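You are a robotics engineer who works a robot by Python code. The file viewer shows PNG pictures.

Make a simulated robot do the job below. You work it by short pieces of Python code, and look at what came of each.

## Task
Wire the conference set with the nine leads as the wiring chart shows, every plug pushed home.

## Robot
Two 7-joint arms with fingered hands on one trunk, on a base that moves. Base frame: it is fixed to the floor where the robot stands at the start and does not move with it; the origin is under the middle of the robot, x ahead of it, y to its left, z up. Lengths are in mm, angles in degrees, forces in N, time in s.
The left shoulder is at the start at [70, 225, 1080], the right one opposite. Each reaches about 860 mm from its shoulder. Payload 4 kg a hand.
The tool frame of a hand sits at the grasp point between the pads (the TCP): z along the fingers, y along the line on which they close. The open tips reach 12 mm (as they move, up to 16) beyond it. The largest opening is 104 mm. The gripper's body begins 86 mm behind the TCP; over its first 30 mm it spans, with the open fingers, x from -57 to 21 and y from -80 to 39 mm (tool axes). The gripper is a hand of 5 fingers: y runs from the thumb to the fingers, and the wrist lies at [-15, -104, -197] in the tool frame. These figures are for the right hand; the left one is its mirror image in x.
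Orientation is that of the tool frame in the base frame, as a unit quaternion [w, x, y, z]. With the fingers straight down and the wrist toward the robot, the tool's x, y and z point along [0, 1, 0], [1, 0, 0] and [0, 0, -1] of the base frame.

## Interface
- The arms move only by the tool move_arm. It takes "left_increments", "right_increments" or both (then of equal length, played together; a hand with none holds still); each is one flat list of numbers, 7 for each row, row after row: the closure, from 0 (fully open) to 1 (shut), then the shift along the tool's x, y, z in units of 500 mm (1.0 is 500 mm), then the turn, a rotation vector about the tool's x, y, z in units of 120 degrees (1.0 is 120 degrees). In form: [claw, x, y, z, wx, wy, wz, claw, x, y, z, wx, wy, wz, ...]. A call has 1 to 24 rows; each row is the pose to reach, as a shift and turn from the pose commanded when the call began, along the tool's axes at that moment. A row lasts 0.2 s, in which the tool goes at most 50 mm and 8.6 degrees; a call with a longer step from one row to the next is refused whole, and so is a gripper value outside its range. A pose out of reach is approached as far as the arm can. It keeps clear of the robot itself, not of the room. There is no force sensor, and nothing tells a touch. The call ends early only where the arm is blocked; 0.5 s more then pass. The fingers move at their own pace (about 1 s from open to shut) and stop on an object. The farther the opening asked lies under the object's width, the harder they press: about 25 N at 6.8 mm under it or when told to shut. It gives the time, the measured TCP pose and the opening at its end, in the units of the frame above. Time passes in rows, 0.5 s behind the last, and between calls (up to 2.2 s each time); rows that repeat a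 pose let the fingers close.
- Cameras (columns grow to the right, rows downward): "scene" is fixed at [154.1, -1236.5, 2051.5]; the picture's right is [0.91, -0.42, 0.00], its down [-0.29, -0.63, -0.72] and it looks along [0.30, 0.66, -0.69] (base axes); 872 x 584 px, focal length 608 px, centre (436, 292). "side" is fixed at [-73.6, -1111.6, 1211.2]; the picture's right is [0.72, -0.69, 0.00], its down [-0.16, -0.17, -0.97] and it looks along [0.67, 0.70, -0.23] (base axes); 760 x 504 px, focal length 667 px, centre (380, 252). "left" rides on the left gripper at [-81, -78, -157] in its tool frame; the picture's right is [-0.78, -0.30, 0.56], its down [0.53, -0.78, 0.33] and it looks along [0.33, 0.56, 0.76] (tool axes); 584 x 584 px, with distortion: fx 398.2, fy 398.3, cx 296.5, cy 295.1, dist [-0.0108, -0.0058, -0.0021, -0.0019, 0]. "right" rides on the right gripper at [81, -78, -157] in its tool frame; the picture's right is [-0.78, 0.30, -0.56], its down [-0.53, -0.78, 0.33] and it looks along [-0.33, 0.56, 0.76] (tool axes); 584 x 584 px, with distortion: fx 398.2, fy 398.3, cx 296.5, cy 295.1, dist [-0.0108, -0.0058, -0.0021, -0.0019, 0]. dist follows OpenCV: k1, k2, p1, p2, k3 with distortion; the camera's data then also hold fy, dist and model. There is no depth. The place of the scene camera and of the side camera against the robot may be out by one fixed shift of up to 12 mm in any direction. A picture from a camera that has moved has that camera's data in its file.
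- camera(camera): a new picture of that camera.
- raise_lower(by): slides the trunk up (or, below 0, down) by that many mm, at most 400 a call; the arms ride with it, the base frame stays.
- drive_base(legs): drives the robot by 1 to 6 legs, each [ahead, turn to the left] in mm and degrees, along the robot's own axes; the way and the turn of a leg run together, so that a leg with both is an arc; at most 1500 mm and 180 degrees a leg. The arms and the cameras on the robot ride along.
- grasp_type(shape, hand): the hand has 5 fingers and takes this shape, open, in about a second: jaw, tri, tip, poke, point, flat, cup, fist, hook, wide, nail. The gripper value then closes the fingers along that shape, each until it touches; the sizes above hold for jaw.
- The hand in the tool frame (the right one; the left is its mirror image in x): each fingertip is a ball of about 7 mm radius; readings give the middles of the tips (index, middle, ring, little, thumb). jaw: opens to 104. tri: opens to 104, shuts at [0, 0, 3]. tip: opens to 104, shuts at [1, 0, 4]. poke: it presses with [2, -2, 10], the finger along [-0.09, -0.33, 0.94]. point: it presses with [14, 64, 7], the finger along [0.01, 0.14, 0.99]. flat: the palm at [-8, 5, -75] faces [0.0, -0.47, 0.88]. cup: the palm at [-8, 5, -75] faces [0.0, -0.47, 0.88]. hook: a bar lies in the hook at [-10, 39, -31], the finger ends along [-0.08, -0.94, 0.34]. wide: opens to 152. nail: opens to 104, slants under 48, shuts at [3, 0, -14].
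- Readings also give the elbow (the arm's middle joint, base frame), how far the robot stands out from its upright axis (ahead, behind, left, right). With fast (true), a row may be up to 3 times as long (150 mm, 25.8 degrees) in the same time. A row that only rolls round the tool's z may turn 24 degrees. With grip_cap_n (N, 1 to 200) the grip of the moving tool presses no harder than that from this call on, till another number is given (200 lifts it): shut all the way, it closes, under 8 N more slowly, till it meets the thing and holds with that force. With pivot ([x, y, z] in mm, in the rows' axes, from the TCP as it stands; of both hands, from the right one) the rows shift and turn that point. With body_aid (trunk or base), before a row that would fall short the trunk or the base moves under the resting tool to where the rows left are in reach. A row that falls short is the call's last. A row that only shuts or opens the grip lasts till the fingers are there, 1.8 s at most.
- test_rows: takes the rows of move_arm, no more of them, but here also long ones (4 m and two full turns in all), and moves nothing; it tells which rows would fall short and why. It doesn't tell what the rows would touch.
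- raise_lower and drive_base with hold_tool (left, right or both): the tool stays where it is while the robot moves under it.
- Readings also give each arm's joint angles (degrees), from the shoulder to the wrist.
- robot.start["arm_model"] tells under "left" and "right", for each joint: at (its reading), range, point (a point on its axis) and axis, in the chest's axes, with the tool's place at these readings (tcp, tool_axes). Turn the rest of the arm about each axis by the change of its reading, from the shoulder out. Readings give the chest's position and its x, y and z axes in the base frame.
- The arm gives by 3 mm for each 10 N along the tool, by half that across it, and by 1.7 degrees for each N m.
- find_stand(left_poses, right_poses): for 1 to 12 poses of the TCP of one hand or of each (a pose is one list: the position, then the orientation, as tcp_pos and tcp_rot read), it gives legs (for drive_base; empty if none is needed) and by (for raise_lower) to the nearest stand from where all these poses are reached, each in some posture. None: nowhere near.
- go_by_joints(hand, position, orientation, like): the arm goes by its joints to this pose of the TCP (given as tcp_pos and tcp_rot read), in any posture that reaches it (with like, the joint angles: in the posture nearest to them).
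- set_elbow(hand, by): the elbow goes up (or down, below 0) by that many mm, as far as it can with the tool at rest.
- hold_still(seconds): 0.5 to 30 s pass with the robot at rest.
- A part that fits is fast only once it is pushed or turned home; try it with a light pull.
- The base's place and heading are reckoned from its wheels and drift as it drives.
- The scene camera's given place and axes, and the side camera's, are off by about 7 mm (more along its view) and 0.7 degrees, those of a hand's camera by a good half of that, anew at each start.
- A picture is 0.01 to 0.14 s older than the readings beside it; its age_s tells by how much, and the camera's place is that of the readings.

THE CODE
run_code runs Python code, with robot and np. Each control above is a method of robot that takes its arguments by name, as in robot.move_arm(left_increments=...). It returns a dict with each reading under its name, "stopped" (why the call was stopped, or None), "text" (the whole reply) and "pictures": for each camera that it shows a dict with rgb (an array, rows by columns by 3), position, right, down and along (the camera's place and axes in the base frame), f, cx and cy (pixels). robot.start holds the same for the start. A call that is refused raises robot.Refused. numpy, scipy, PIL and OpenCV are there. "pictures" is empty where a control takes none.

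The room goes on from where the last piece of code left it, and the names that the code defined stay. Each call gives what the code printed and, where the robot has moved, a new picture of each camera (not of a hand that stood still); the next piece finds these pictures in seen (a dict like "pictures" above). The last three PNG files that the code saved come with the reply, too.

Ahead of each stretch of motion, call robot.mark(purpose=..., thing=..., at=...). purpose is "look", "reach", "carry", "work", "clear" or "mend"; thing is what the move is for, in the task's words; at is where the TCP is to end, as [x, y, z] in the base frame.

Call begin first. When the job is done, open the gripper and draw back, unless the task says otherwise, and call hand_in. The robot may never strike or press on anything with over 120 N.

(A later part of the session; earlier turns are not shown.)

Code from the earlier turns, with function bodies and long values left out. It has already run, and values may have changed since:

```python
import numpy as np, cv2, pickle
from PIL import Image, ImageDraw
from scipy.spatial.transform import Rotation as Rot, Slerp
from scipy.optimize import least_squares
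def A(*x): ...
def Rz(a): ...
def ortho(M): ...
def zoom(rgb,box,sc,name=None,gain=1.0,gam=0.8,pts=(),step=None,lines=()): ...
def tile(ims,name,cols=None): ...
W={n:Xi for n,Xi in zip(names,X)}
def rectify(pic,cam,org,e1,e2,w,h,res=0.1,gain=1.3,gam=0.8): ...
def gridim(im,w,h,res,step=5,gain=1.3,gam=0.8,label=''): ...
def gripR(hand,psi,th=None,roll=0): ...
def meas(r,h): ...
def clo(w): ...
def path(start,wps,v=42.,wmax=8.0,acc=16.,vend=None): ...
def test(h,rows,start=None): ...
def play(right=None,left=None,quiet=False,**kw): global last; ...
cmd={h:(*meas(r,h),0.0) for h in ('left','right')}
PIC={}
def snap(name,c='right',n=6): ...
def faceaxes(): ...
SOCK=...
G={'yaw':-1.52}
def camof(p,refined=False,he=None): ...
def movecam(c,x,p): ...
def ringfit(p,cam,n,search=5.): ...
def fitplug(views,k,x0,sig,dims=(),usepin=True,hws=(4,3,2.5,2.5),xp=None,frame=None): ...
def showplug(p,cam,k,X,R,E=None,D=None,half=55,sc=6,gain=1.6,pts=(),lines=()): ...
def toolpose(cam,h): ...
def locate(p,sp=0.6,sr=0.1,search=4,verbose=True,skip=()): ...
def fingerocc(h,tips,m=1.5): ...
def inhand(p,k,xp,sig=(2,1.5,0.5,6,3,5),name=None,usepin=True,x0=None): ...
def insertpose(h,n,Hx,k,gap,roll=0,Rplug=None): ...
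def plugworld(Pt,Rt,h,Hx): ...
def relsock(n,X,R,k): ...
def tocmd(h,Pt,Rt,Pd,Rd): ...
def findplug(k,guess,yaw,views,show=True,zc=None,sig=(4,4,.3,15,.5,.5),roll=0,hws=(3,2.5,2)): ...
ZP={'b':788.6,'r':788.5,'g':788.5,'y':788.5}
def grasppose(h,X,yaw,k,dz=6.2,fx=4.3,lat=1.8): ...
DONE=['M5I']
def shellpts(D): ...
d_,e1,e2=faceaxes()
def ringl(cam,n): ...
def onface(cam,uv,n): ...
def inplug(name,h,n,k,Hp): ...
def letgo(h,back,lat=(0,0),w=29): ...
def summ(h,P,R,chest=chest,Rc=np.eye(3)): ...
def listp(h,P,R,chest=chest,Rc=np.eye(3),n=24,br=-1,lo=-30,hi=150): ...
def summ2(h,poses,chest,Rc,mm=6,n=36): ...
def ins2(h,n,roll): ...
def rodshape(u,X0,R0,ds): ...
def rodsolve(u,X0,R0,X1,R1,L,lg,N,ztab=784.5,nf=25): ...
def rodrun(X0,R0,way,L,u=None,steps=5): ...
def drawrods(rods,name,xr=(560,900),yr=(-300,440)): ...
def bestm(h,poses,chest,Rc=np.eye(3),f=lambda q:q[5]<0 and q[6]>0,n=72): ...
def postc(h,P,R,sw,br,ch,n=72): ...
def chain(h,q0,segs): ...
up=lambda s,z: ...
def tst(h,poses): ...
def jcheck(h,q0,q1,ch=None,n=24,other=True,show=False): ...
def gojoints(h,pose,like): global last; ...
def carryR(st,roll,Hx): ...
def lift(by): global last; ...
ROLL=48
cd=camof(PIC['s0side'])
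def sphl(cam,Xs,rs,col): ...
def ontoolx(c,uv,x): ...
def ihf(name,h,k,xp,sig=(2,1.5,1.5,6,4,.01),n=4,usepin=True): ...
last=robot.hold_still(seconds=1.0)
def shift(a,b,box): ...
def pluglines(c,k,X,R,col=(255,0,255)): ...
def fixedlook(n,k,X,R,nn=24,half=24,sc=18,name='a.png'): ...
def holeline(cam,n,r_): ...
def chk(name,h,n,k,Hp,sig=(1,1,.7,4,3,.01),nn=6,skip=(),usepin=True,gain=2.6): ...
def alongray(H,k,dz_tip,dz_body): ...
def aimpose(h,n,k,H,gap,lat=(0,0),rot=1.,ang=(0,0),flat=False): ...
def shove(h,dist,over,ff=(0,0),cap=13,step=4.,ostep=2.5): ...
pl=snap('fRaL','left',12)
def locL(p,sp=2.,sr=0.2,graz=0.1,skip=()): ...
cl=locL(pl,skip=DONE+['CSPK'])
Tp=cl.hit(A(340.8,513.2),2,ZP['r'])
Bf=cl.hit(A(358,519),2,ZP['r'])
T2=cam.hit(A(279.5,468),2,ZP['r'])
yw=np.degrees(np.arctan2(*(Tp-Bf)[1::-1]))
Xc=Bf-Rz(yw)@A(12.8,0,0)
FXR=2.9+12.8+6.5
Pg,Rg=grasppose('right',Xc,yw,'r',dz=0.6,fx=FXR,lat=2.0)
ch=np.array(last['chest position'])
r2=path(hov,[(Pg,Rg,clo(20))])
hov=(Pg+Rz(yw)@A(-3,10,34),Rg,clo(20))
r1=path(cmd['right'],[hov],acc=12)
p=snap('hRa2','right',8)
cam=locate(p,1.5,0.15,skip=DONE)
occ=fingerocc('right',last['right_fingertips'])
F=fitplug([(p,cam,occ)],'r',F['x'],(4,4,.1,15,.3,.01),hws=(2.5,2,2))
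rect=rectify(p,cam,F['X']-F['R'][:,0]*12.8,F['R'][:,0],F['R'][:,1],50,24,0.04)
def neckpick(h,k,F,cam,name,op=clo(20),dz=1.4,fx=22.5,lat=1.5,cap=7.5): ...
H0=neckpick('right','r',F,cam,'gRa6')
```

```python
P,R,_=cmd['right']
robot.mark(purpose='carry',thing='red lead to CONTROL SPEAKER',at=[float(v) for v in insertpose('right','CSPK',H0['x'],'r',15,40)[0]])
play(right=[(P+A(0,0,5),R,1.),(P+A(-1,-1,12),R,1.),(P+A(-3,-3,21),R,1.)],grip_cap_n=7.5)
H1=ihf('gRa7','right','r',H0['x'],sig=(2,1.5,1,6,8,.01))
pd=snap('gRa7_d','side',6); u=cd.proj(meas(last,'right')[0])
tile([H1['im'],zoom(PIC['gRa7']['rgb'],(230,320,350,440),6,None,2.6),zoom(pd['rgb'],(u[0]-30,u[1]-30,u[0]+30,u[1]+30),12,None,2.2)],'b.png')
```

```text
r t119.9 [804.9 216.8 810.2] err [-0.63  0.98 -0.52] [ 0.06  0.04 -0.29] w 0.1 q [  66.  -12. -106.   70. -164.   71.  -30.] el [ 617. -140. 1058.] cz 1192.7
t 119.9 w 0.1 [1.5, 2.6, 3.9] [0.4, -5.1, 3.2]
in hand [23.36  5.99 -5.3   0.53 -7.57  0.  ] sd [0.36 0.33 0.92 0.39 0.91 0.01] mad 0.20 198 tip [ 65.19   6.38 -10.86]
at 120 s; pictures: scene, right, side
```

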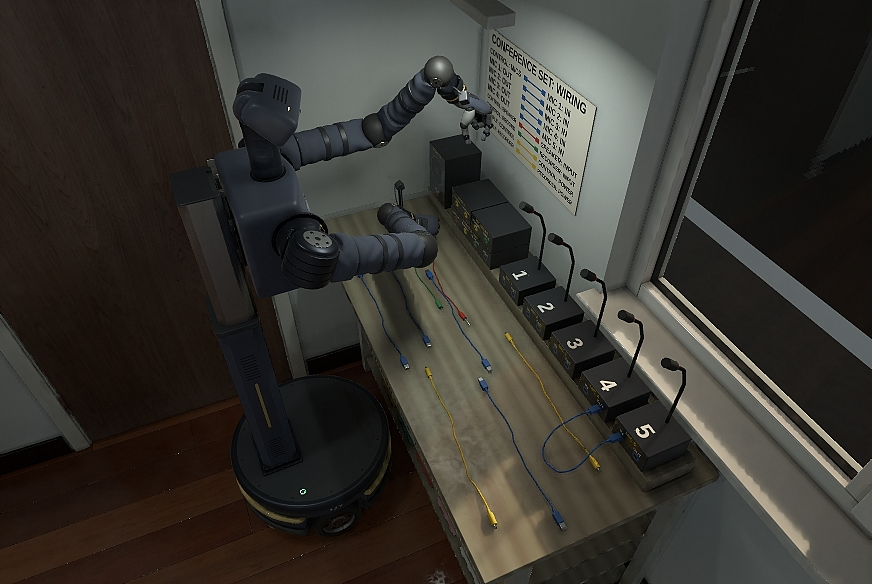

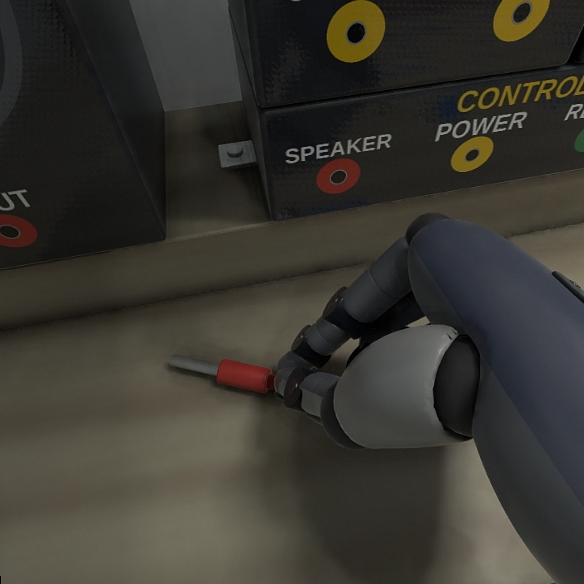

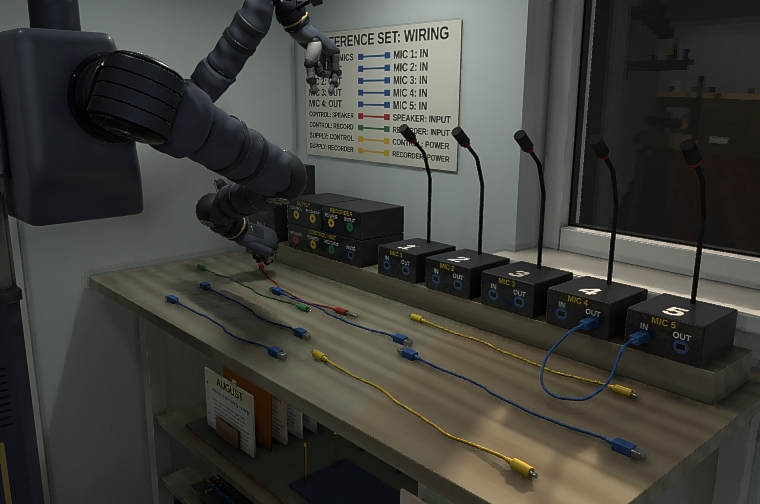

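```python
for k in ('i2','i3','i4','i5','i6','i7','i8','i9','j2','j3a','j7','j8','j9','j10','j11','iRa3','iRa4','iRa5','iRa6','hRa','gRa','nRa','tRa','gRa2','gRa3'):
    q=PIC[k]; r=q['r']; P,R=meas(r,'right'); ax=np.array(r['chest axes']).T; er=np.degrees(Rot.from_matrix(R@q['cmd'][1].T).as_rotvec())
    print('%-5s'%k,P-q['cmd'][0],er,'chest',np.array(r['chest position']),np.degrees(Rot.from_matrix(ortho(ax)).as_rotvec()),r['robot x, y, heading'],np.round(r['right_joint angles']))
p=snap('hRa3','right',8); cam=locate(p,1.5,0.15,skip=DONE); occ=fingerocc('right',last['right_fingertips'])
F=findplug('r',F['X'],59,[(p,cam,occ)],show=False,zc=ZP['r'],sig=(4,4,.1,15,.3,.01)); F=fitplug([(p,cam,occ)],'r',F['x'],(4,4,.1,15,.3,.01),hws=(2.5,2,2)); print(F['x'],F['mad'])
showplug(p,cam,'r',F['X'],F['R'],F['Es'][0],half=75,sc=6).save('a.png')
```

```text
i2    [-0.26  0.69  0.59] [ 0.44 -0.03 -0.11] chest [ 258.5    0.4 1158.6] [ 0.01  0.02 -0.01] [259.8, 0.7, 0.0] [-65. 116.  17.  70.  47. -34. 152.]
i3    [-1.83  0.32  2.09] [ 0.07 -0.24 -0.09] chest [ 258.     0.8 1161.4] [ 0.01 -0.02 -0.04] [259.8, 0.7, 0.0] [-66. 120.  13.  68.  50. -31. 155.]
i4    [-6.94 -1.77  2.39] [ 0.11 -0.02 -0.2 ] chest [ 257.8    0.7 1161.6] [-0.01 -0.06 -0.05] [259.8, 0.7, 0.0] [-66. 128.   2.  66.  54. -25. 163.]
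i5    [-4.45 -0.17  1.19] [ 0.18 -0.24 -0.05] chest [ 255.9    1.6 1123.6] [ 0.   -0.06 -0.01] [259.8, 0.7, 0.0] [-58. 128.  -2.  70.  58. -26. 157.]
i6    [-5.94 -0.8   1.49] [ 0.11 -0.24 -0.2 ] chest [ 257.2    0.9 1122.5] [ 0.   -0.07 -0.02] [259.8, 0.7, 0.0] [-59. 126.   2.  68.  60. -28. 153.]
i7    [-7.44 -0.61  1.69] [ 0.22  0.01 -0.17] chest [ 256.2    1.4 1121.9] [-0.02 -0.11 -0.03] [259.8, 0.7, 0.0] [-59. 127.   2.  68.  60. -28. 152.]
i8    [-0.75  0.48  1.09] [ 0.11 -0.48  0.17] chest [ 258.9   -0.5 1121.2] [0.03 0.03 0.01] [259.9, 0.7, 0.0] [-57. 125.   2.  70.  57. -28. 154.]
i9    [ 3.15 -0.43 -0.61] [ 0.18 -0.59  0.32] chest [ 259.     0.2 1121.8] [0.03 0.09 0.02] [259.9, 0.7, 0.0] [-57. 125.   2.  70.  56. -28. 155.]
j2    [-0.16  0.98  0.81] [-0.    0.02  0.07] chest [ 258.8    1.  1118.9] [ 0.01  0.01 -0.01] [259.8, 0.7, 0.0] [ 23.  65. -16.  87.  26. -74. 116.]
j3a   [-5.41 -1.04  1.78] [-0.14  0.15 -0.21] chest [ 256.9    1.1 1119.6] [-0.01 -0.09 -0.07] [259.7, 0.7, -0.1] [ 25.  64. -17.  85.  25. -74. 114.]
j7    [-1.78 -0.04  0.11] [0.15 0.01 0.03] chest [ 257.9    0.4 1119.6] [ 0.01 -0.01 -0.03] [259.8, 0.7, 0.0] [ 20.  66. -15.  87.  26. -68. 119.]
j8    [-8.68 -2.22  4.41] [ 0.07  0.39 -0.35] chest [ 255.6    1.1 1119.3] [-0.02 -0.15 -0.06] [259.7, 0.8, -0.1] [ 24.  63. -17.  84.  25. -69. 116.]
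j9    [-4.26 -1.8   4.01] [-0.2   0.04 -0.34] chest [ 256.3    0.3 1119.2] [-0.01 -0.1   0.01] [259.9, 0.7, 0.0] [ 24.  63. -17.  84.  24. -69. 117.]
j10   [-6.98 -2.56  3.21] [-0.21 -0.07 -0.34] chest [ 255.9    0.5 1120.4] [-0.02 -0.15 -0.05] [259.7, 0.7, 0.0] [ 25.  63. -17.  83.  24. -69. 116.]
j11   [ 0.78 -0.14 -0.39] [ 0.19 -0.09 -0.08] chest [ 258.1    0.9 1119. ] [ 0.01  0.01 -0.02] [259.8, 0.7, 0.0] [ 23.  64. -16.  85.  25. -68. 117.]
iRa3  [0.47 0.93 1.27] [ 0.13 -0.02 -0.01] chest [ 258.5    0.7 1191.5] [ 0.01  0.01 -0.01] [259.8, 0.8, 0.0] [  67.   -8.  -90.   70. -140.   79.   25.]
iRa4  [0.47 0.69 0.87] [ 0.28  0.1  -0.03] chest [ 258.5    0.9 1191.5] [-0.01  0.01 -0.01] [259.8, 0.8, 0.0] [  67.   -9.  -90.   69. -140.   78.   24.]
iRa5  [-0.95 -1.56  1.97] [ 0.14 -0.07 -0.15] chest [ 257.3   -0.7 1191.4] [ 0.06 -0.03 -0.03] [259.9, 0.8, 0.0] [  68.  -10.  -89.   62. -139.   75.   20.]
iRa6  [-0.13  0.6   1.27] [ 0.16  0.03 -0.1 ] chest [ 259.     1.6 1191.2] [-0.    0.02 -0.02] [259.8, 0.8, 0.0] [  67.   -8.  -91.   72. -141.   80.   26.]
hRa   [ 0.28 -1.27  0.6 ] [-0.21  0.01 -0.02] chest [ 258.3    0.6 1120.2] [ 0.01  0.01 -0.01] [259.8, 0.8, 0.0] [  77.   67. -101.  122. -141.   28.  -84.]
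gRa   [0.45 0.34 0.17] [-0.    0.07  0.08] chest [ 258.3    0.6 1120.2] [ 0.01  0.01 -0.01] [259.8, 0.8, 0.0] [  68.   62.  -99.  115. -150.   25.  -80.]
nRa   [-0.55  0.25  0.6 ] [-0.13 -0.01 -0.22] chest [ 257.1    1.2 1192.7] [ 0.01  0.01 -0.01] [259.8, 0.8, 0.0] [  70.   61. -106.  115. -165.   24.  -65.]
tRa   [0.57 0.21 4.08] [ 0.28 -0.04 -0.18] chest [ 256.7    1.2 1193.2] [ 0.01 -0.02 -0.02] [259.8, 0.8, 0.0] [  56.   58.  -94.  104. -157.   16.  -82.]
gRa2  [0.67 0.41 4.08] [ 0.36 -0.12 -0.21] chest [ 256.6    1.2 1193.1] [ 0.01 -0.02 -0.01] [259.8, 0.8, 0.0] [  55.   58.  -94.  104. -157.   16.  -82.]
gRa3  [-0.73  0.51 -0.42] [ 0.28 -0.04 -0.18] chest [ 258.4    0.5 1191.3] [ 0.01  0.01 -0.01] [259.8, 0.8, 0.0] [  56.   59.  -91.  107. -151.   20.  -87.]
located [ 0.9  -0.42 -0.29  0.01 -0.01 -0.03] {'SPK': ([-0.1, 0.07], 41), 'CSPK': ([0.05, -0.06], 72), 'SUPC': ([-0.09, 0.07], 61), 'CP': ([0.01, 0.05], 72), 'SUPR': ([-0.08, -0.06], 43)}
plug [820.15 242.88 788.41  62.44  -0.    -0.  ] sd [0.08 0.08 0.1  0.37 0.3  0.01] mad 0.05
[820.13 242.89 788.41  62.6   -0.04  -0.  ] 0.06748721634361039
at 120 s; pictures: a.png
```

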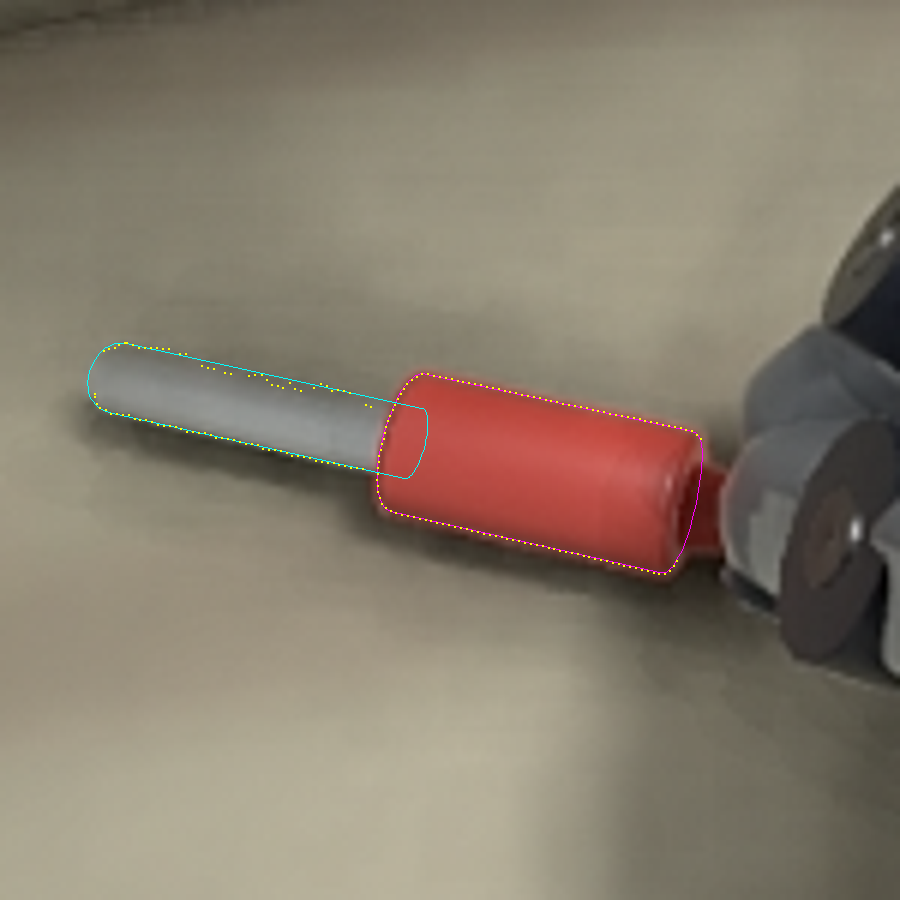

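```python
def roundpick(h,k,F,cam,name,op=clo(24),dz=0.4,fx=7.,lat=1.2,cap=10,via=None):
    Pt,Rt=toolpose(cam,h); Pg,Rg=grasppose(h,F['X'],F['x'][3],k,dz,fx,lat); Pc,Rc,_=tocmd(h,Pt,Rt,Pg,Rg); u=cmd[h][0]-Pc
    rows=path((cmd[h][0],cmd[h][1],op),[(Pc+u*A(.08,.08,via or .42),Rc,op),(Pc,Rc,op)],v=20,acc=(4 if via else 10),vend=3.5); tt=test(h,rows)
    if 'every' not in tt: print(tt); return None
    play(**{h:rows+[(Pc,Rc,op),(Pc,Rc,1.0)]},grip_cap_n=cap); print(last[h+'_fingertips'][0],last[h+'_fingertips'][4])
    p=snap(name,h,4); c=locate(p,1.2,0.12,skip=DONE); Pt2,Rt2=toolpose(c,h); sg=1 if h=='right' else -1; print('true-target',Pt2-Pg)
    H=inhand(p,k,[fx,sg*2.5,-3.2,0,0,0],sig=(2,2,.3,6,.5,.01)); tile([H['im'],zoom(p['rgb'],(230,320,350,440) if h=='right' else (243,320,363,440),6,None,2.6,step=10)],'a.png'); return H
robot.mark(purpose='mend',thing='red lead, first plug (pinch on the body again)',at=[float(v) for v in grasppose('right',F['X'],F['x'][3],'r',0.4,7.,1.2)[0]])
H0=roundpick('right','r',F,cam,'gRa8',via=0.85)
```

```text
r t122.3 [818.8 236.3 792.2] err [0.04 1.54 3.33] [ 0.28 -0.01  0.08] w 7.2 q [  64.  -15. -107.   60. -164.   62.  -33.] el [ 610. -120. 1052.] cz 1191.8
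[0.6, 10.8, 4.6] [1.2, -13.0, 2.8]
located [ 1.03  0.1   1.18 -0.02  0.   -0.01] {'SPK': ([-0.0, 0.03], 72), 'CSPK': ([0.02, -0.07], 72), 'CP': ([-0.01, 0.06], 68)}
true-target [0.04 0.76 2.88]
in hand [ 6.42  1.91 -3.19  0.23 -0.11  0.  ] sd [0.12 0.16 0.29 0.33 0.46 0.01] mad 0.09 143 tip [48.62  2.08 -3.27]
at 122 s; pictures: scene, right, side, a.png
```

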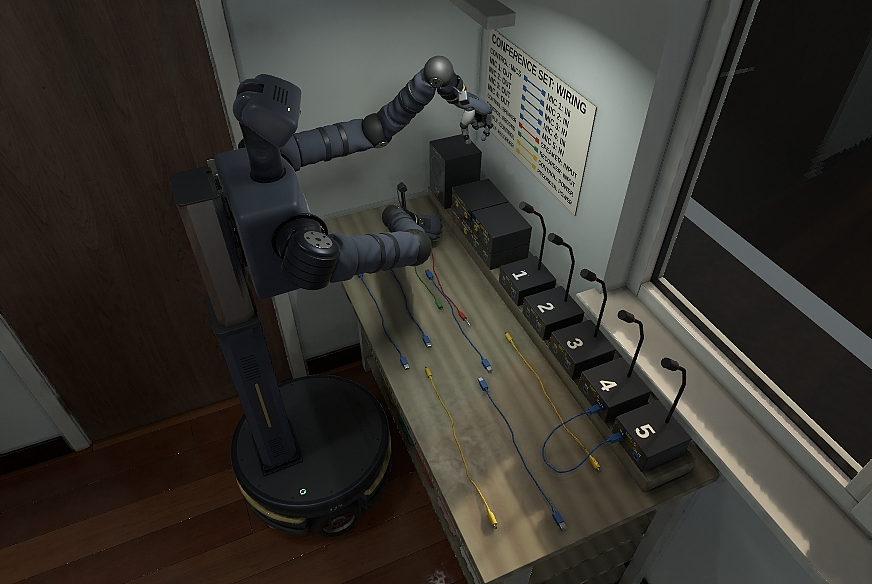

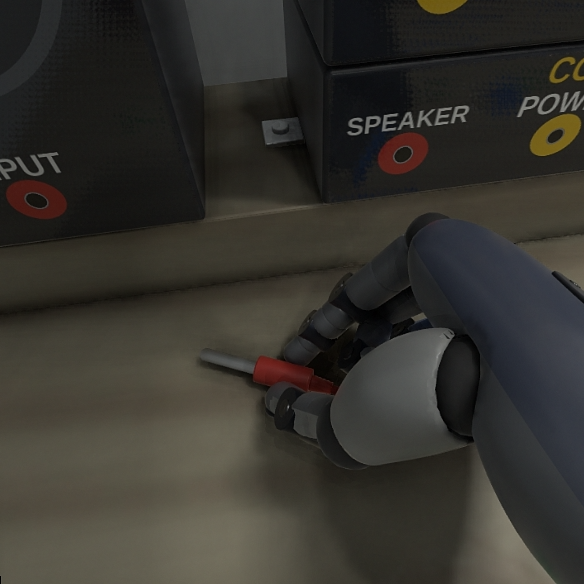

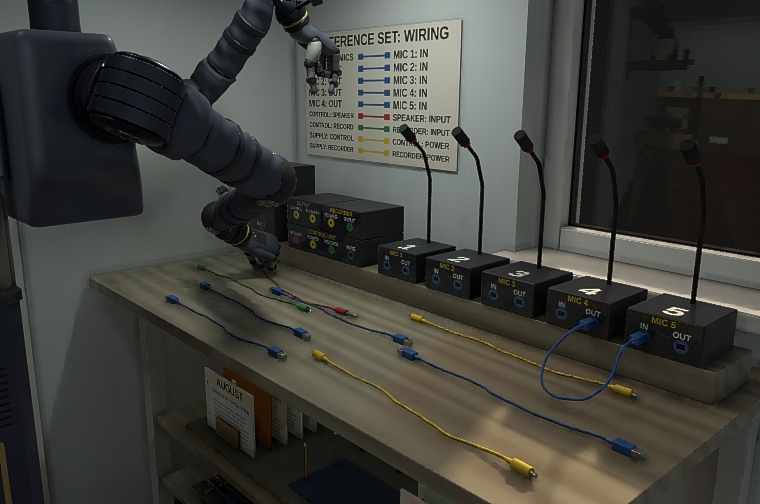

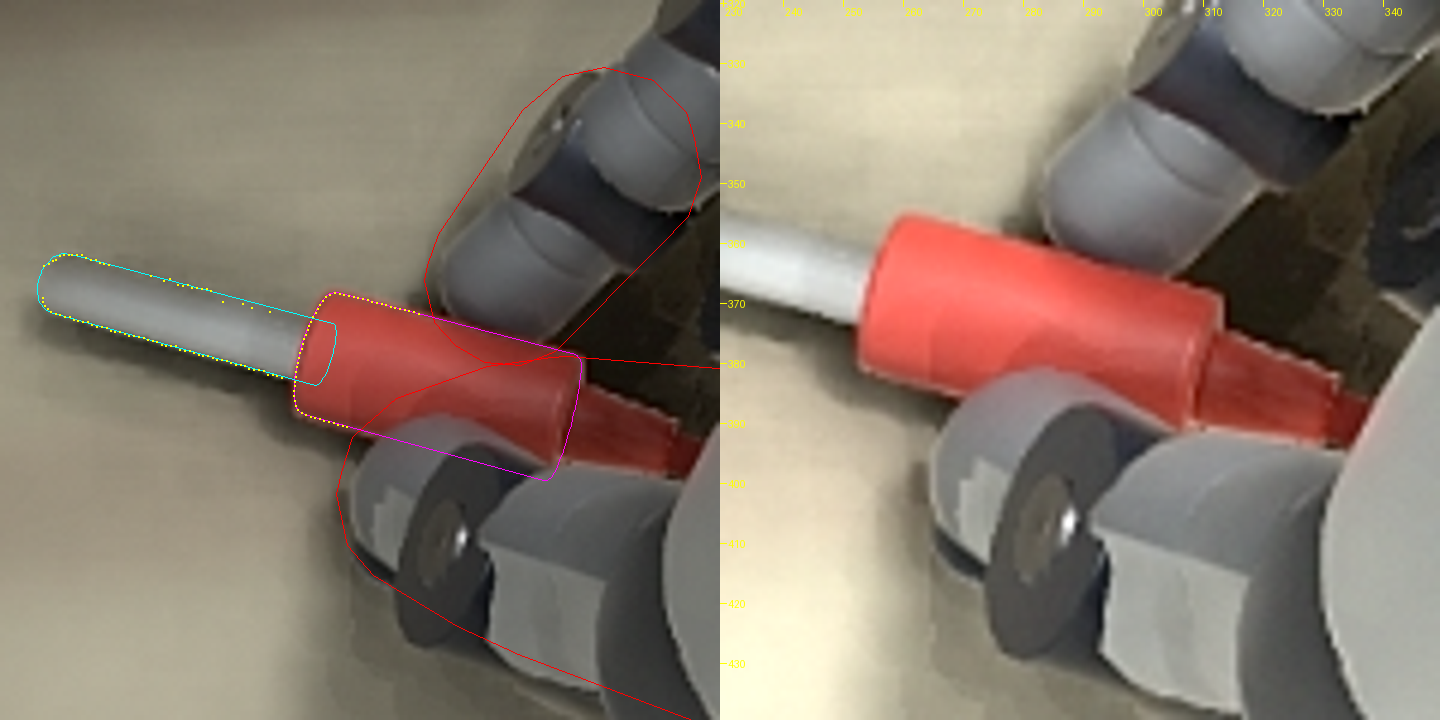

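```python
HR=A(6.3,2.8,-3.2,3.0,0,0); Pi,Ri=insertpose('right','CSPK',HR,'r',12,ROLL); P,R,_=cmd['right']
rows=[(P+A(0,0,5),R,1.),(P+A(-1,-1,12),R,1.)]; rows+=path(rows[-1],[(A(808,208,840),gripR('right',36,None,20),1),(Pi,Ri,1)],v=30,acc=14,vend=7)
tt=test('right',rows+[(Pi+d_*30,Ri,1),(Pi+d_*50,Ri,1)]); print(len(rows),tt)
robot.mark(purpose='carry',thing='red lead to CONTROL SPEAKER',at=[float(v) for v in Pi])
def load():
    return np.degrees(Rot.from_matrix(ortho(np.array(last['chest axes']).T)).as_rotvec())*100
if 'every' in tt:
    play(right=rows,grip_cap_n=8.5); H=chk('iRb1','right','CSPK','r',HR,sig=(1.5,1.5,.7,8,6,.01)); print(load()); fixedlook('CSPK','r',H['Xw'],H['Rw'],name='b.png')
```

```text
16 every row is in reach
r t126.0 [819.3 175.7 855.9] err [0.3  1.01 0.4 ] [-0.21 -0.26  0.24] w 3.3 q [  66.   -8.  -90.   72. -141.   81.   24.] el [ 623. -160. 1064.] cz 1193.5
located [-0.06  0.43 -0.34 -0.03 -0.03 -0.04] {'CSPK': ([0.02, 0.03], 72), 'SUPC': ([0.01, -0.01], 72), 'CP': ([-0.01, -0.02], 72), 'SUPR': ([-0.02, -0.01], 72), 'CREC': ([0.02, 0.09], 58)}
in hand [ 6.26  2.82 -3.24  1.21 -1.22 -0.  ] sd [0.21 0.29 0.65 0.39 0.74 0.01] mad 0.07 157 tip [48.44  3.71 -4.14]
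w 3.3 true-cmd [-0.18  2.14 -0.1 ] tip rel CSPK (array([-12.33,   2.28,  -1.62]), array([ 0.07, -2.06, 47.91]))
[ 0.    0.57 -1.15]
at 126 s; pictures: scene, right, side, b.png
```

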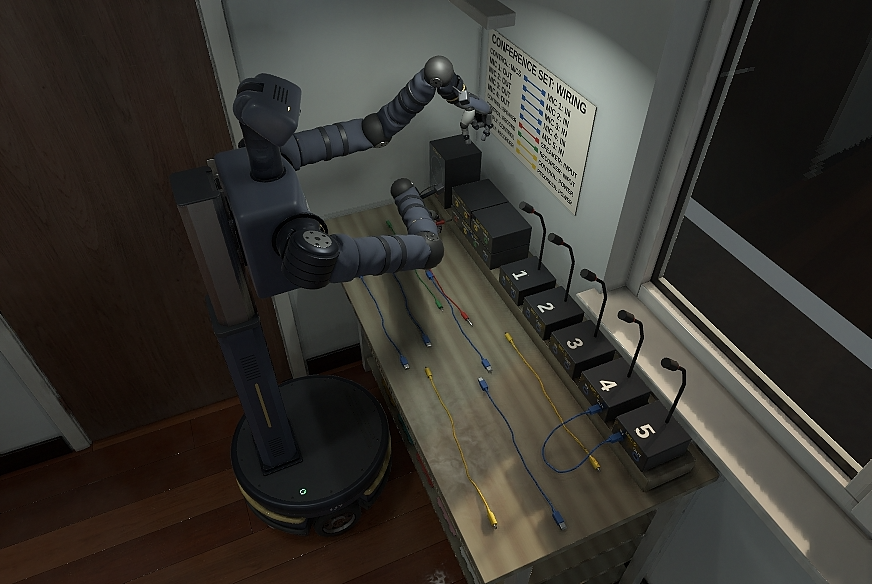

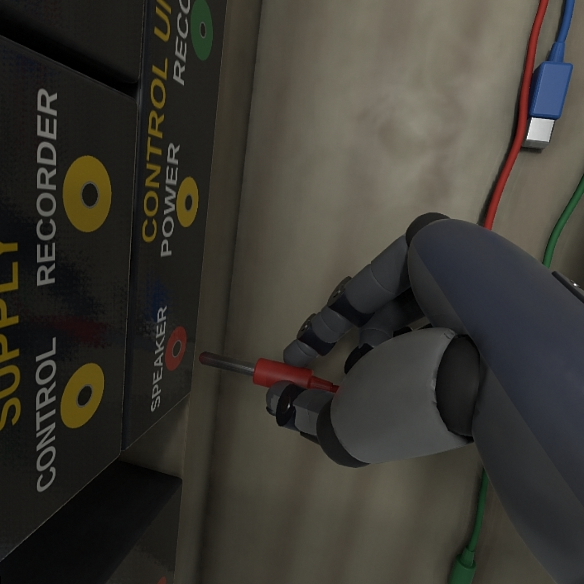

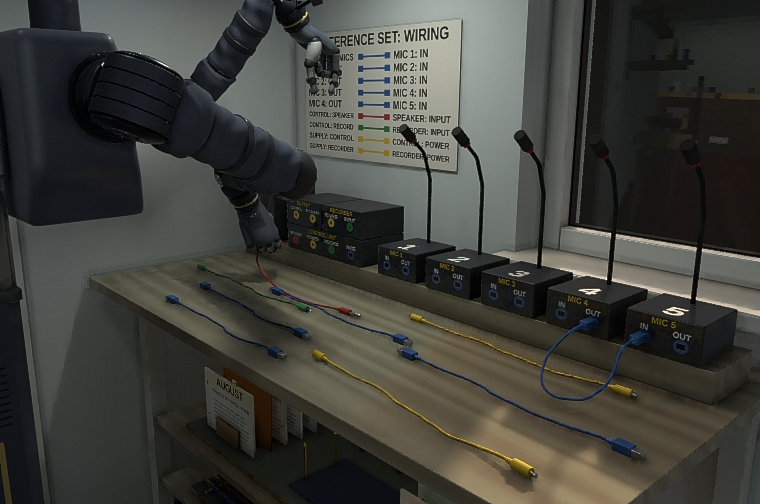

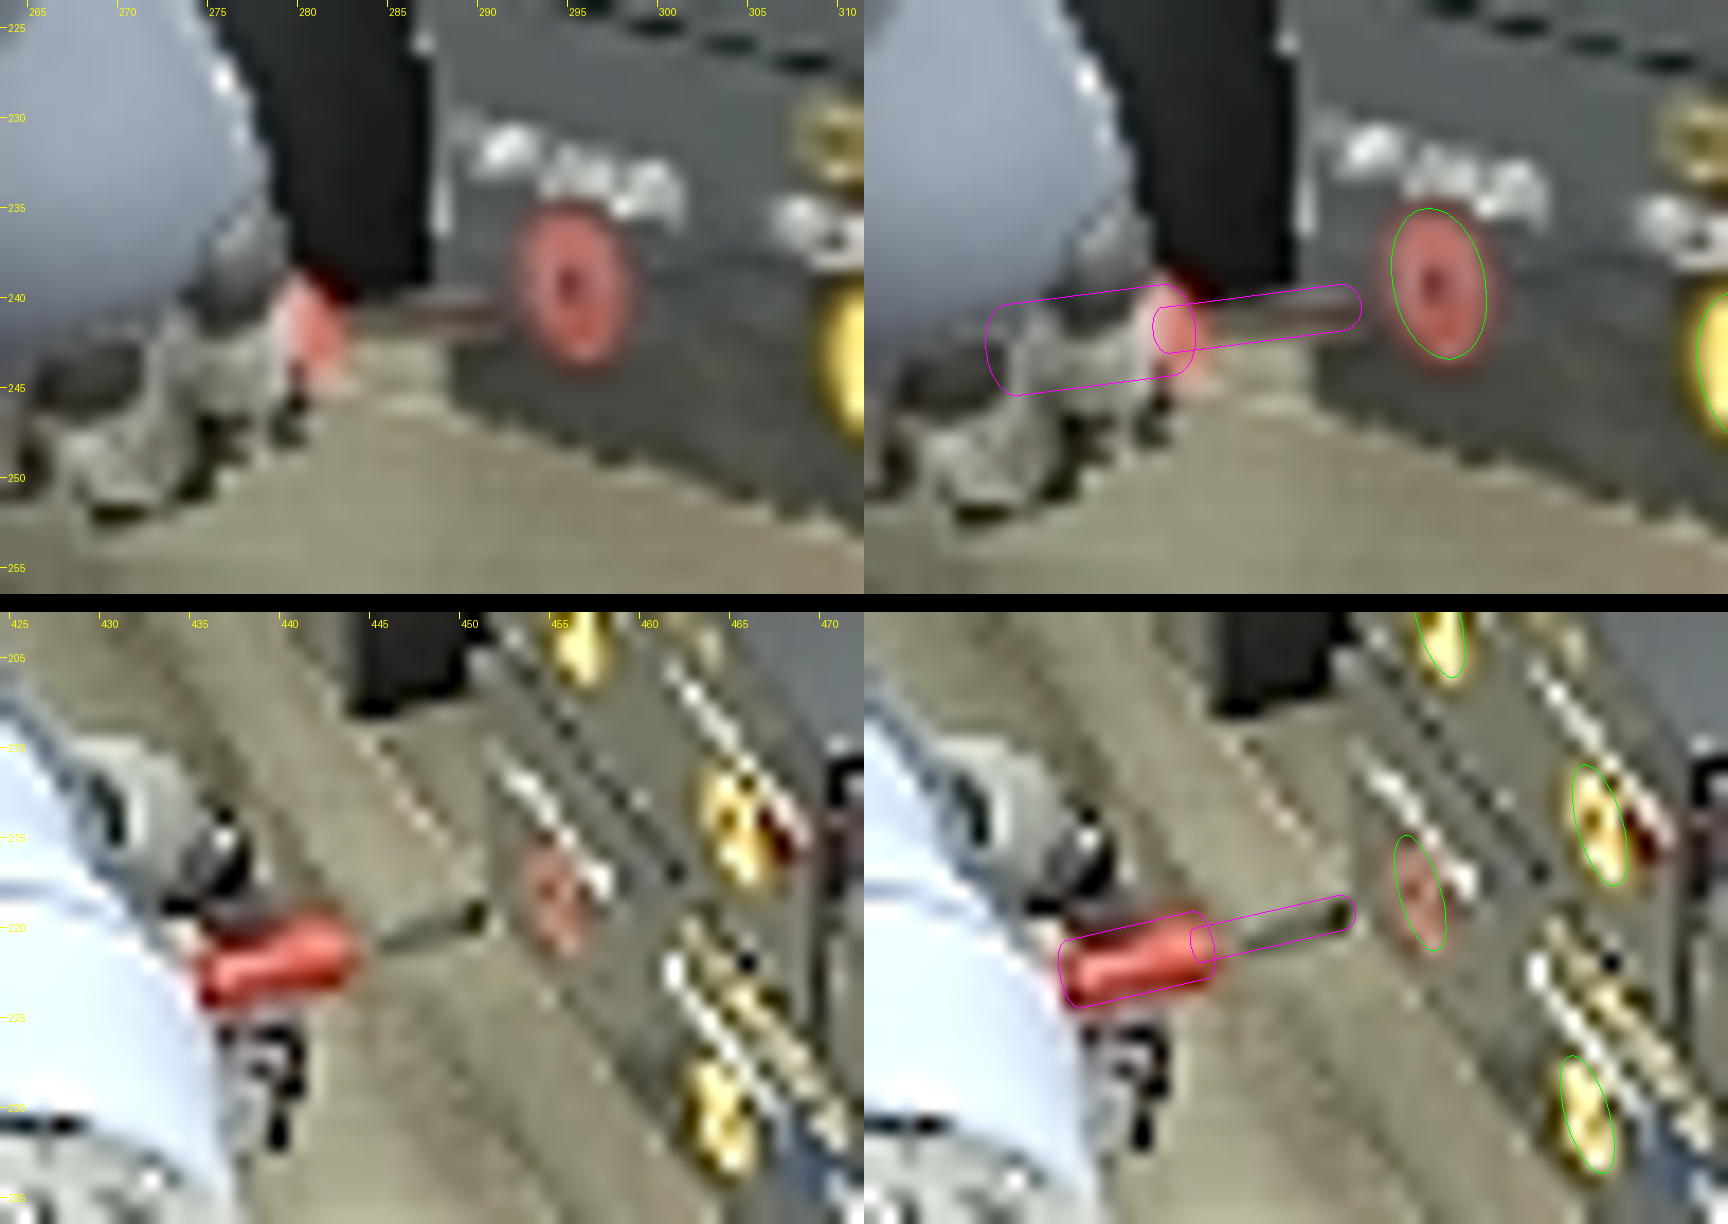

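```python
def lab(im,t): ImageDraw.Draw(im).text((10,im.height-16),t,fill=(0,255,255)); return im
def closeups(keys,name='a.png',cols=3):
    ims=[]
    for k in keys:
        q=PIC[k]; h=q['h']; g=200/np.percentile(q['rgb'][330:430,250:340],98); r=q['r']
        ims.append(lab(zoom(q['rgb'],(245,325,345,435) if h=='right' else (248,325,348,435),6,None,g,step=10),'%s w%.1f I%s T%s'%(k,r[h+'_gripper_width'],r[h+'_fingertips'][0],r[h+'_fingertips'][4])))
    tile(ims,name,cols)
closeups(['gRa','gRa8','iRb1','gRa5','iRa3','iRa4'])
```

```text
at 126 s; pictures: a.png
```

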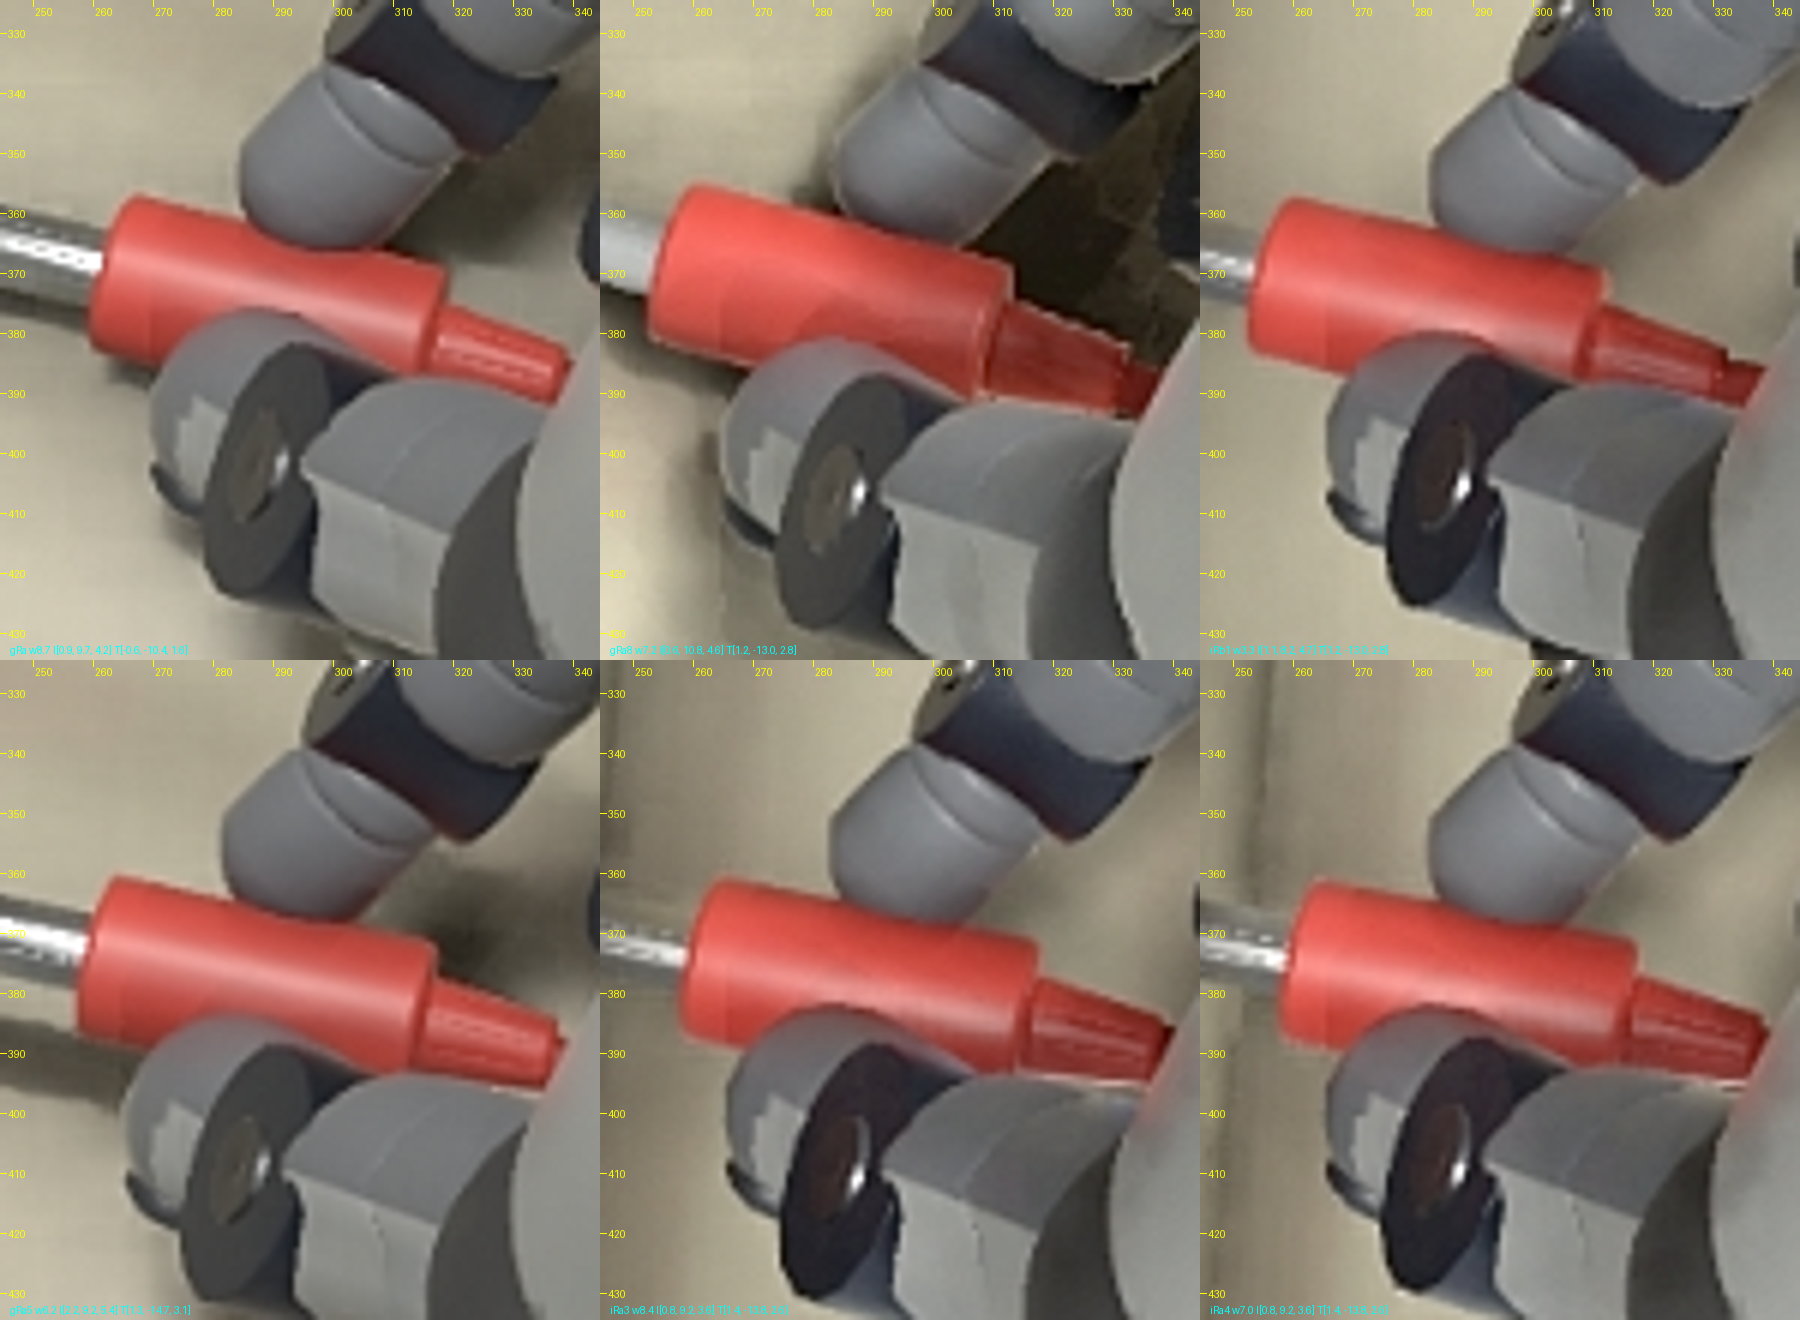

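```python
robot.mark(purpose='work',thing='red lead into CONTROL SPEAKER',at=[float(v) for v in insertpose('right','CSPK',H['x'],'r',-29.4,ROLL)[0]])
a=aimpose('right','CSPK','r',H,1.8); play(right=path(cmd['right'],[a],v=8,acc=5),grip_cap_n=8.5)
H=chk('iRb2','right','CSPK','r',H['x'],skip=['CSPK']); print(load()); fixedlook('CSPK','r',H['Xw'],H['Rw'],name='b.png');
```

```text
r t127.0 [829.3 173.  855.3] err [-0.13  0.82 -0.08] [-0.14  0.03  0.08] w 3.3 q [  66.   -8.  -90.   72. -142.   80.   24.] el [ 626. -160. 1061.] cz 1193.5
located [ 0.14 -0.15  0.25 -0.09  0.03  0.04] {'SUPC': ([-0.01, 0.02], 72), 'CP': ([-0.04, -0.02], 72), 'SUPR': ([0.02, -0.02], 72), 'CREC': ([0.02, 0.03], 72)}
in hand [ 6.25  2.84 -3.2   1.14 -1.58  0.  ] sd [0.2  0.28 0.62 0.38 0.74 0.01] mad 0.06 147 tip [48.42  3.68 -4.36]
w 3.3 true-cmd [-0.67  2.25  0.48] tip rel CSPK (array([-2.29,  0.07,  0.25]), array([ 0.02, -0.47, 47.88]))
[ 0.    1.15 -1.15]
at 127 s; pictures: scene, right, side, b.png
```

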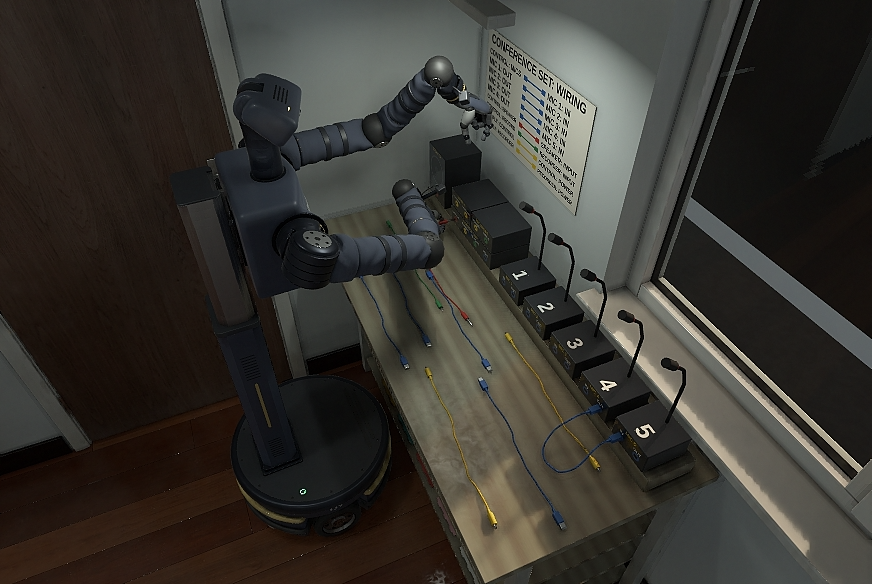

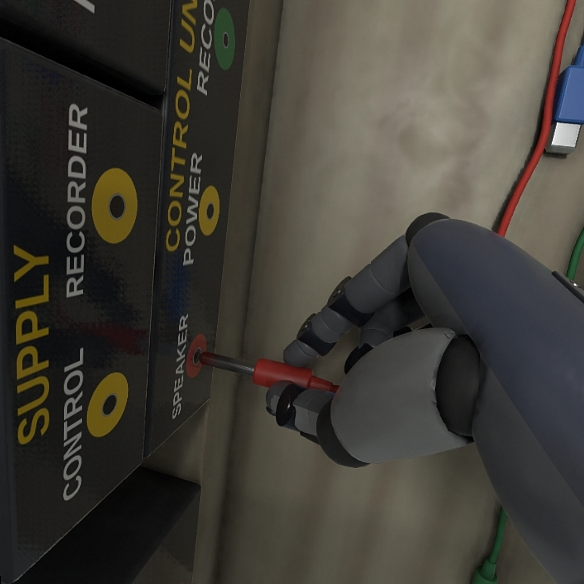

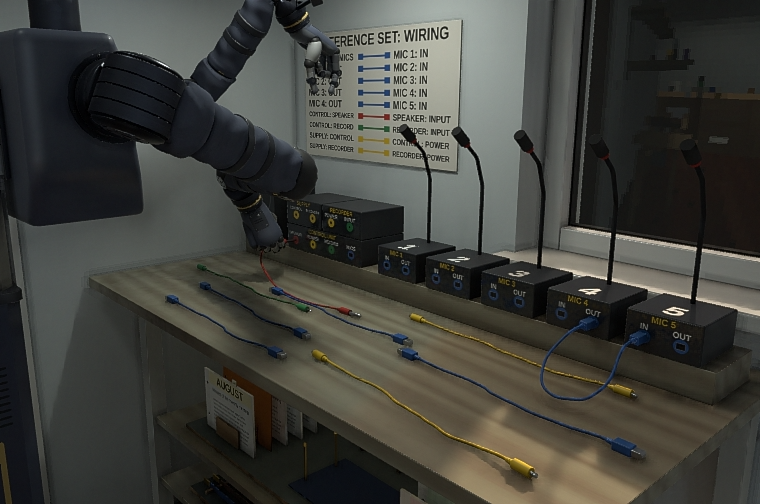

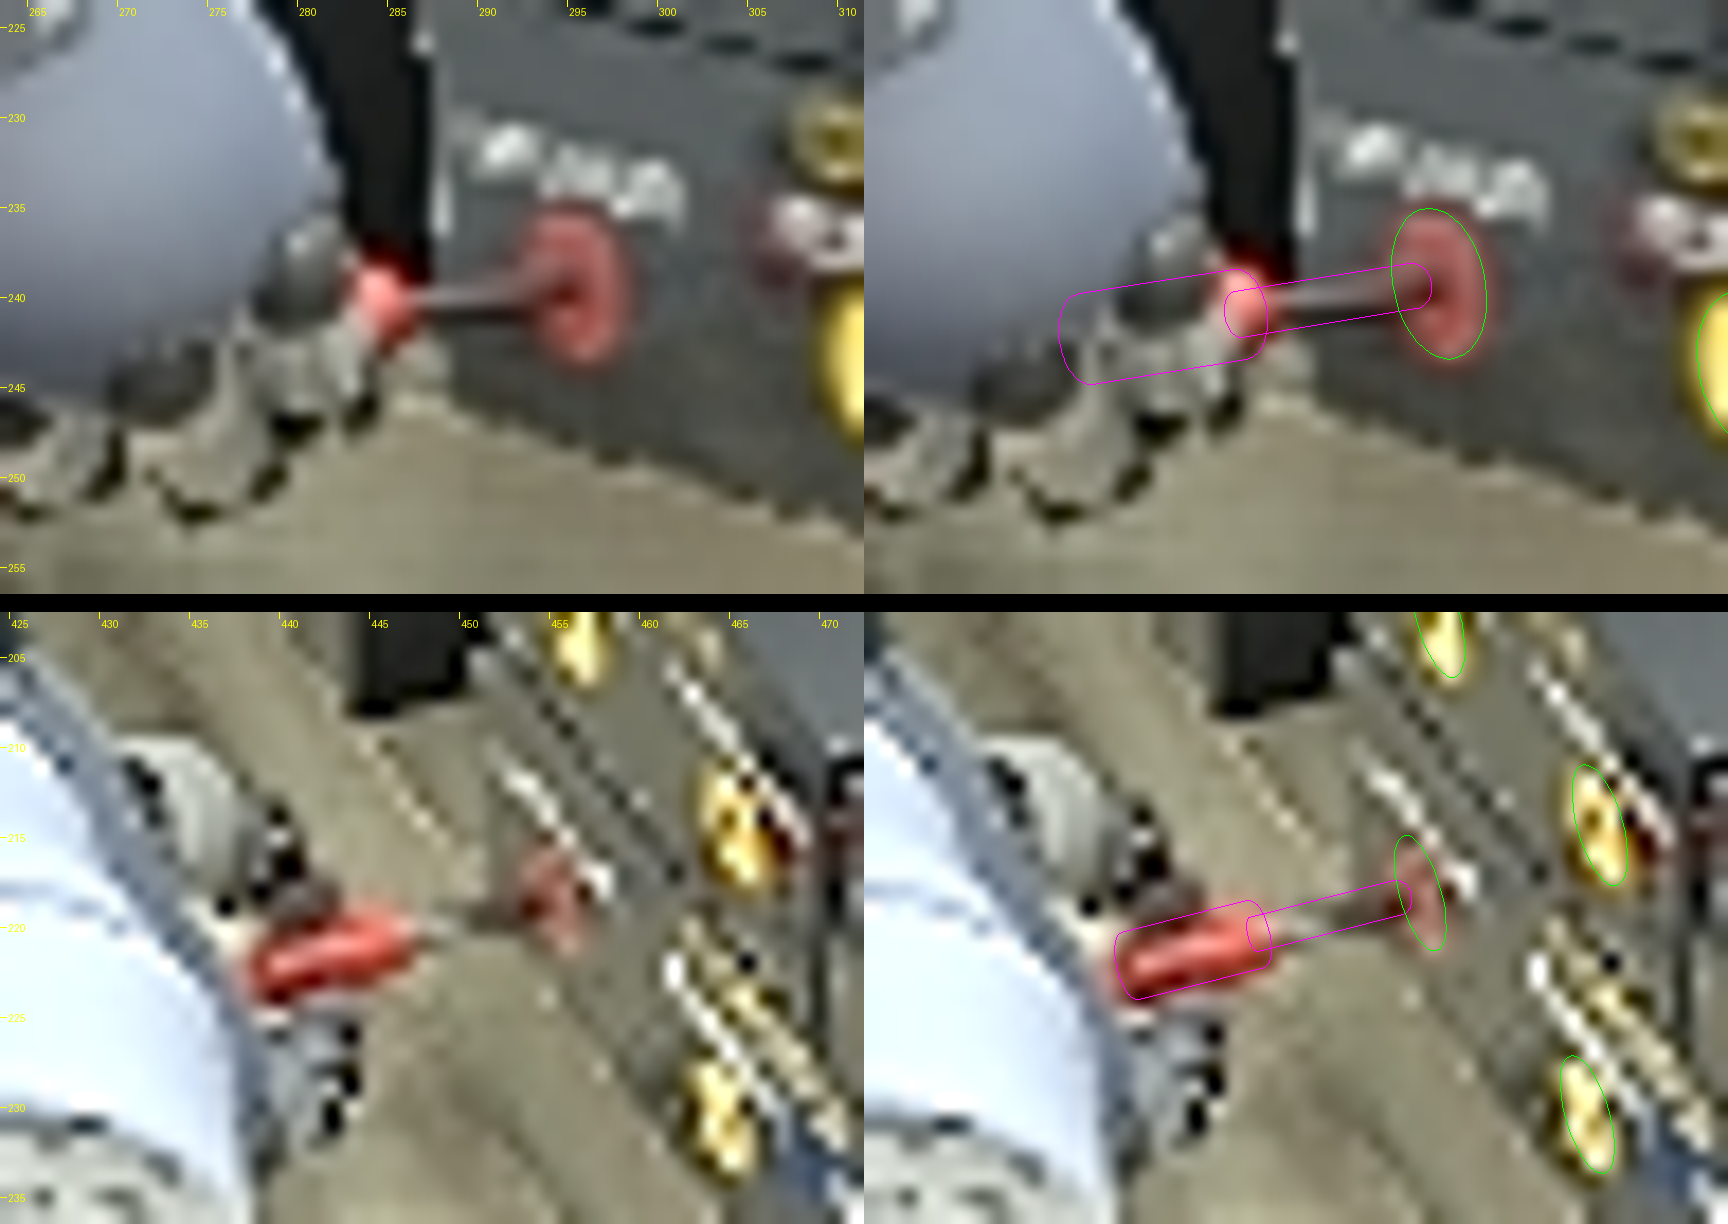

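```python
def steps(h,lst,cap=None,quiet=False):
    """lst: (forward,left,up) from the commanded pose"""
    d,e1,e2=faceaxes(); P,R,c=cmd[h]; kw={} if cap is None else dict(grip_cap_n=cap)
    return play(**{h:[(P+d*a-e1*b+e2*z,R,c) for a,b,z in lst]},quiet=quiet,**kw)
def watch(name,h,n,k,Hp,nn=4,img=True):
    p=snap(name,h,nn); cam=locate(p,1.5,0.15,search=4,skip=list(DONE)+[n],verbose=False); Pt,Rt=toolpose(cam,h)
    Hn=inhand(p,k,Hp,sig=(3,1.5,.3,4,.5,.01),usepin=False); X,R=plugworld(Pt,Rt,h,Hn['x']); rel=relsock(n,X,R,k); Rs=Rz(G['yaw'])
    print('  depth %.1f body'%rel[0][0],Rs.T@(X-W[n]),'ang',rel[1][:2],'true-cmd',Pt-cmd[h][0],'load',load(),'w',last[h+'_gripper_width'],last[h+'_fingertips'][0],last[h+'_fingertips'][4],list(p['rings']))
    Hn.update(Pt=Pt,Rt=Rt,rel=rel,Xw=X,Rw=R,cam=cam,body=Rs.T@(X-W[n])); return Hn
steps('right',[(2.5,0,0),(5,0,-.2),(7.5,.2,-.6),(10.3,.4,-1.0)],cap=8.5)
H1=watch('iRb3','right','CSPK','r',H['x']); closeups(['iRb2','iRb3'],cols=2)
```

```text
r t128.1 [839.5 172.7 855.2] err [-0.24  0.41  0.82] [-0.24  0.05  0.05] w 3.3 q [  67.   -8.  -90.   69. -142.   78.   23.] el [ 623. -154. 1063.] cz 1193.5
in hand [ 6.26  2.87 -3.18  2.6  -1.54  0.  ] sd [0.13 0.27 0.3  1.46 0.49 0.01] mad 0.05 53 tip [48.4   4.78 -4.32]
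  depth 8.1 body [-34.06  -0.3   -0.53] ang [0.97 0.62] true-cmd [-0.58  1.49  0.32] load [-0.57  1.15 -1.15] w 3.3 [1.1, 8.2, 4.7] [1.2, -13.0, 2.8] ['SUPC', 'CP', 'SUPR', 'CREC']
at 128 s; pictures: scene, right, side, a.png
```

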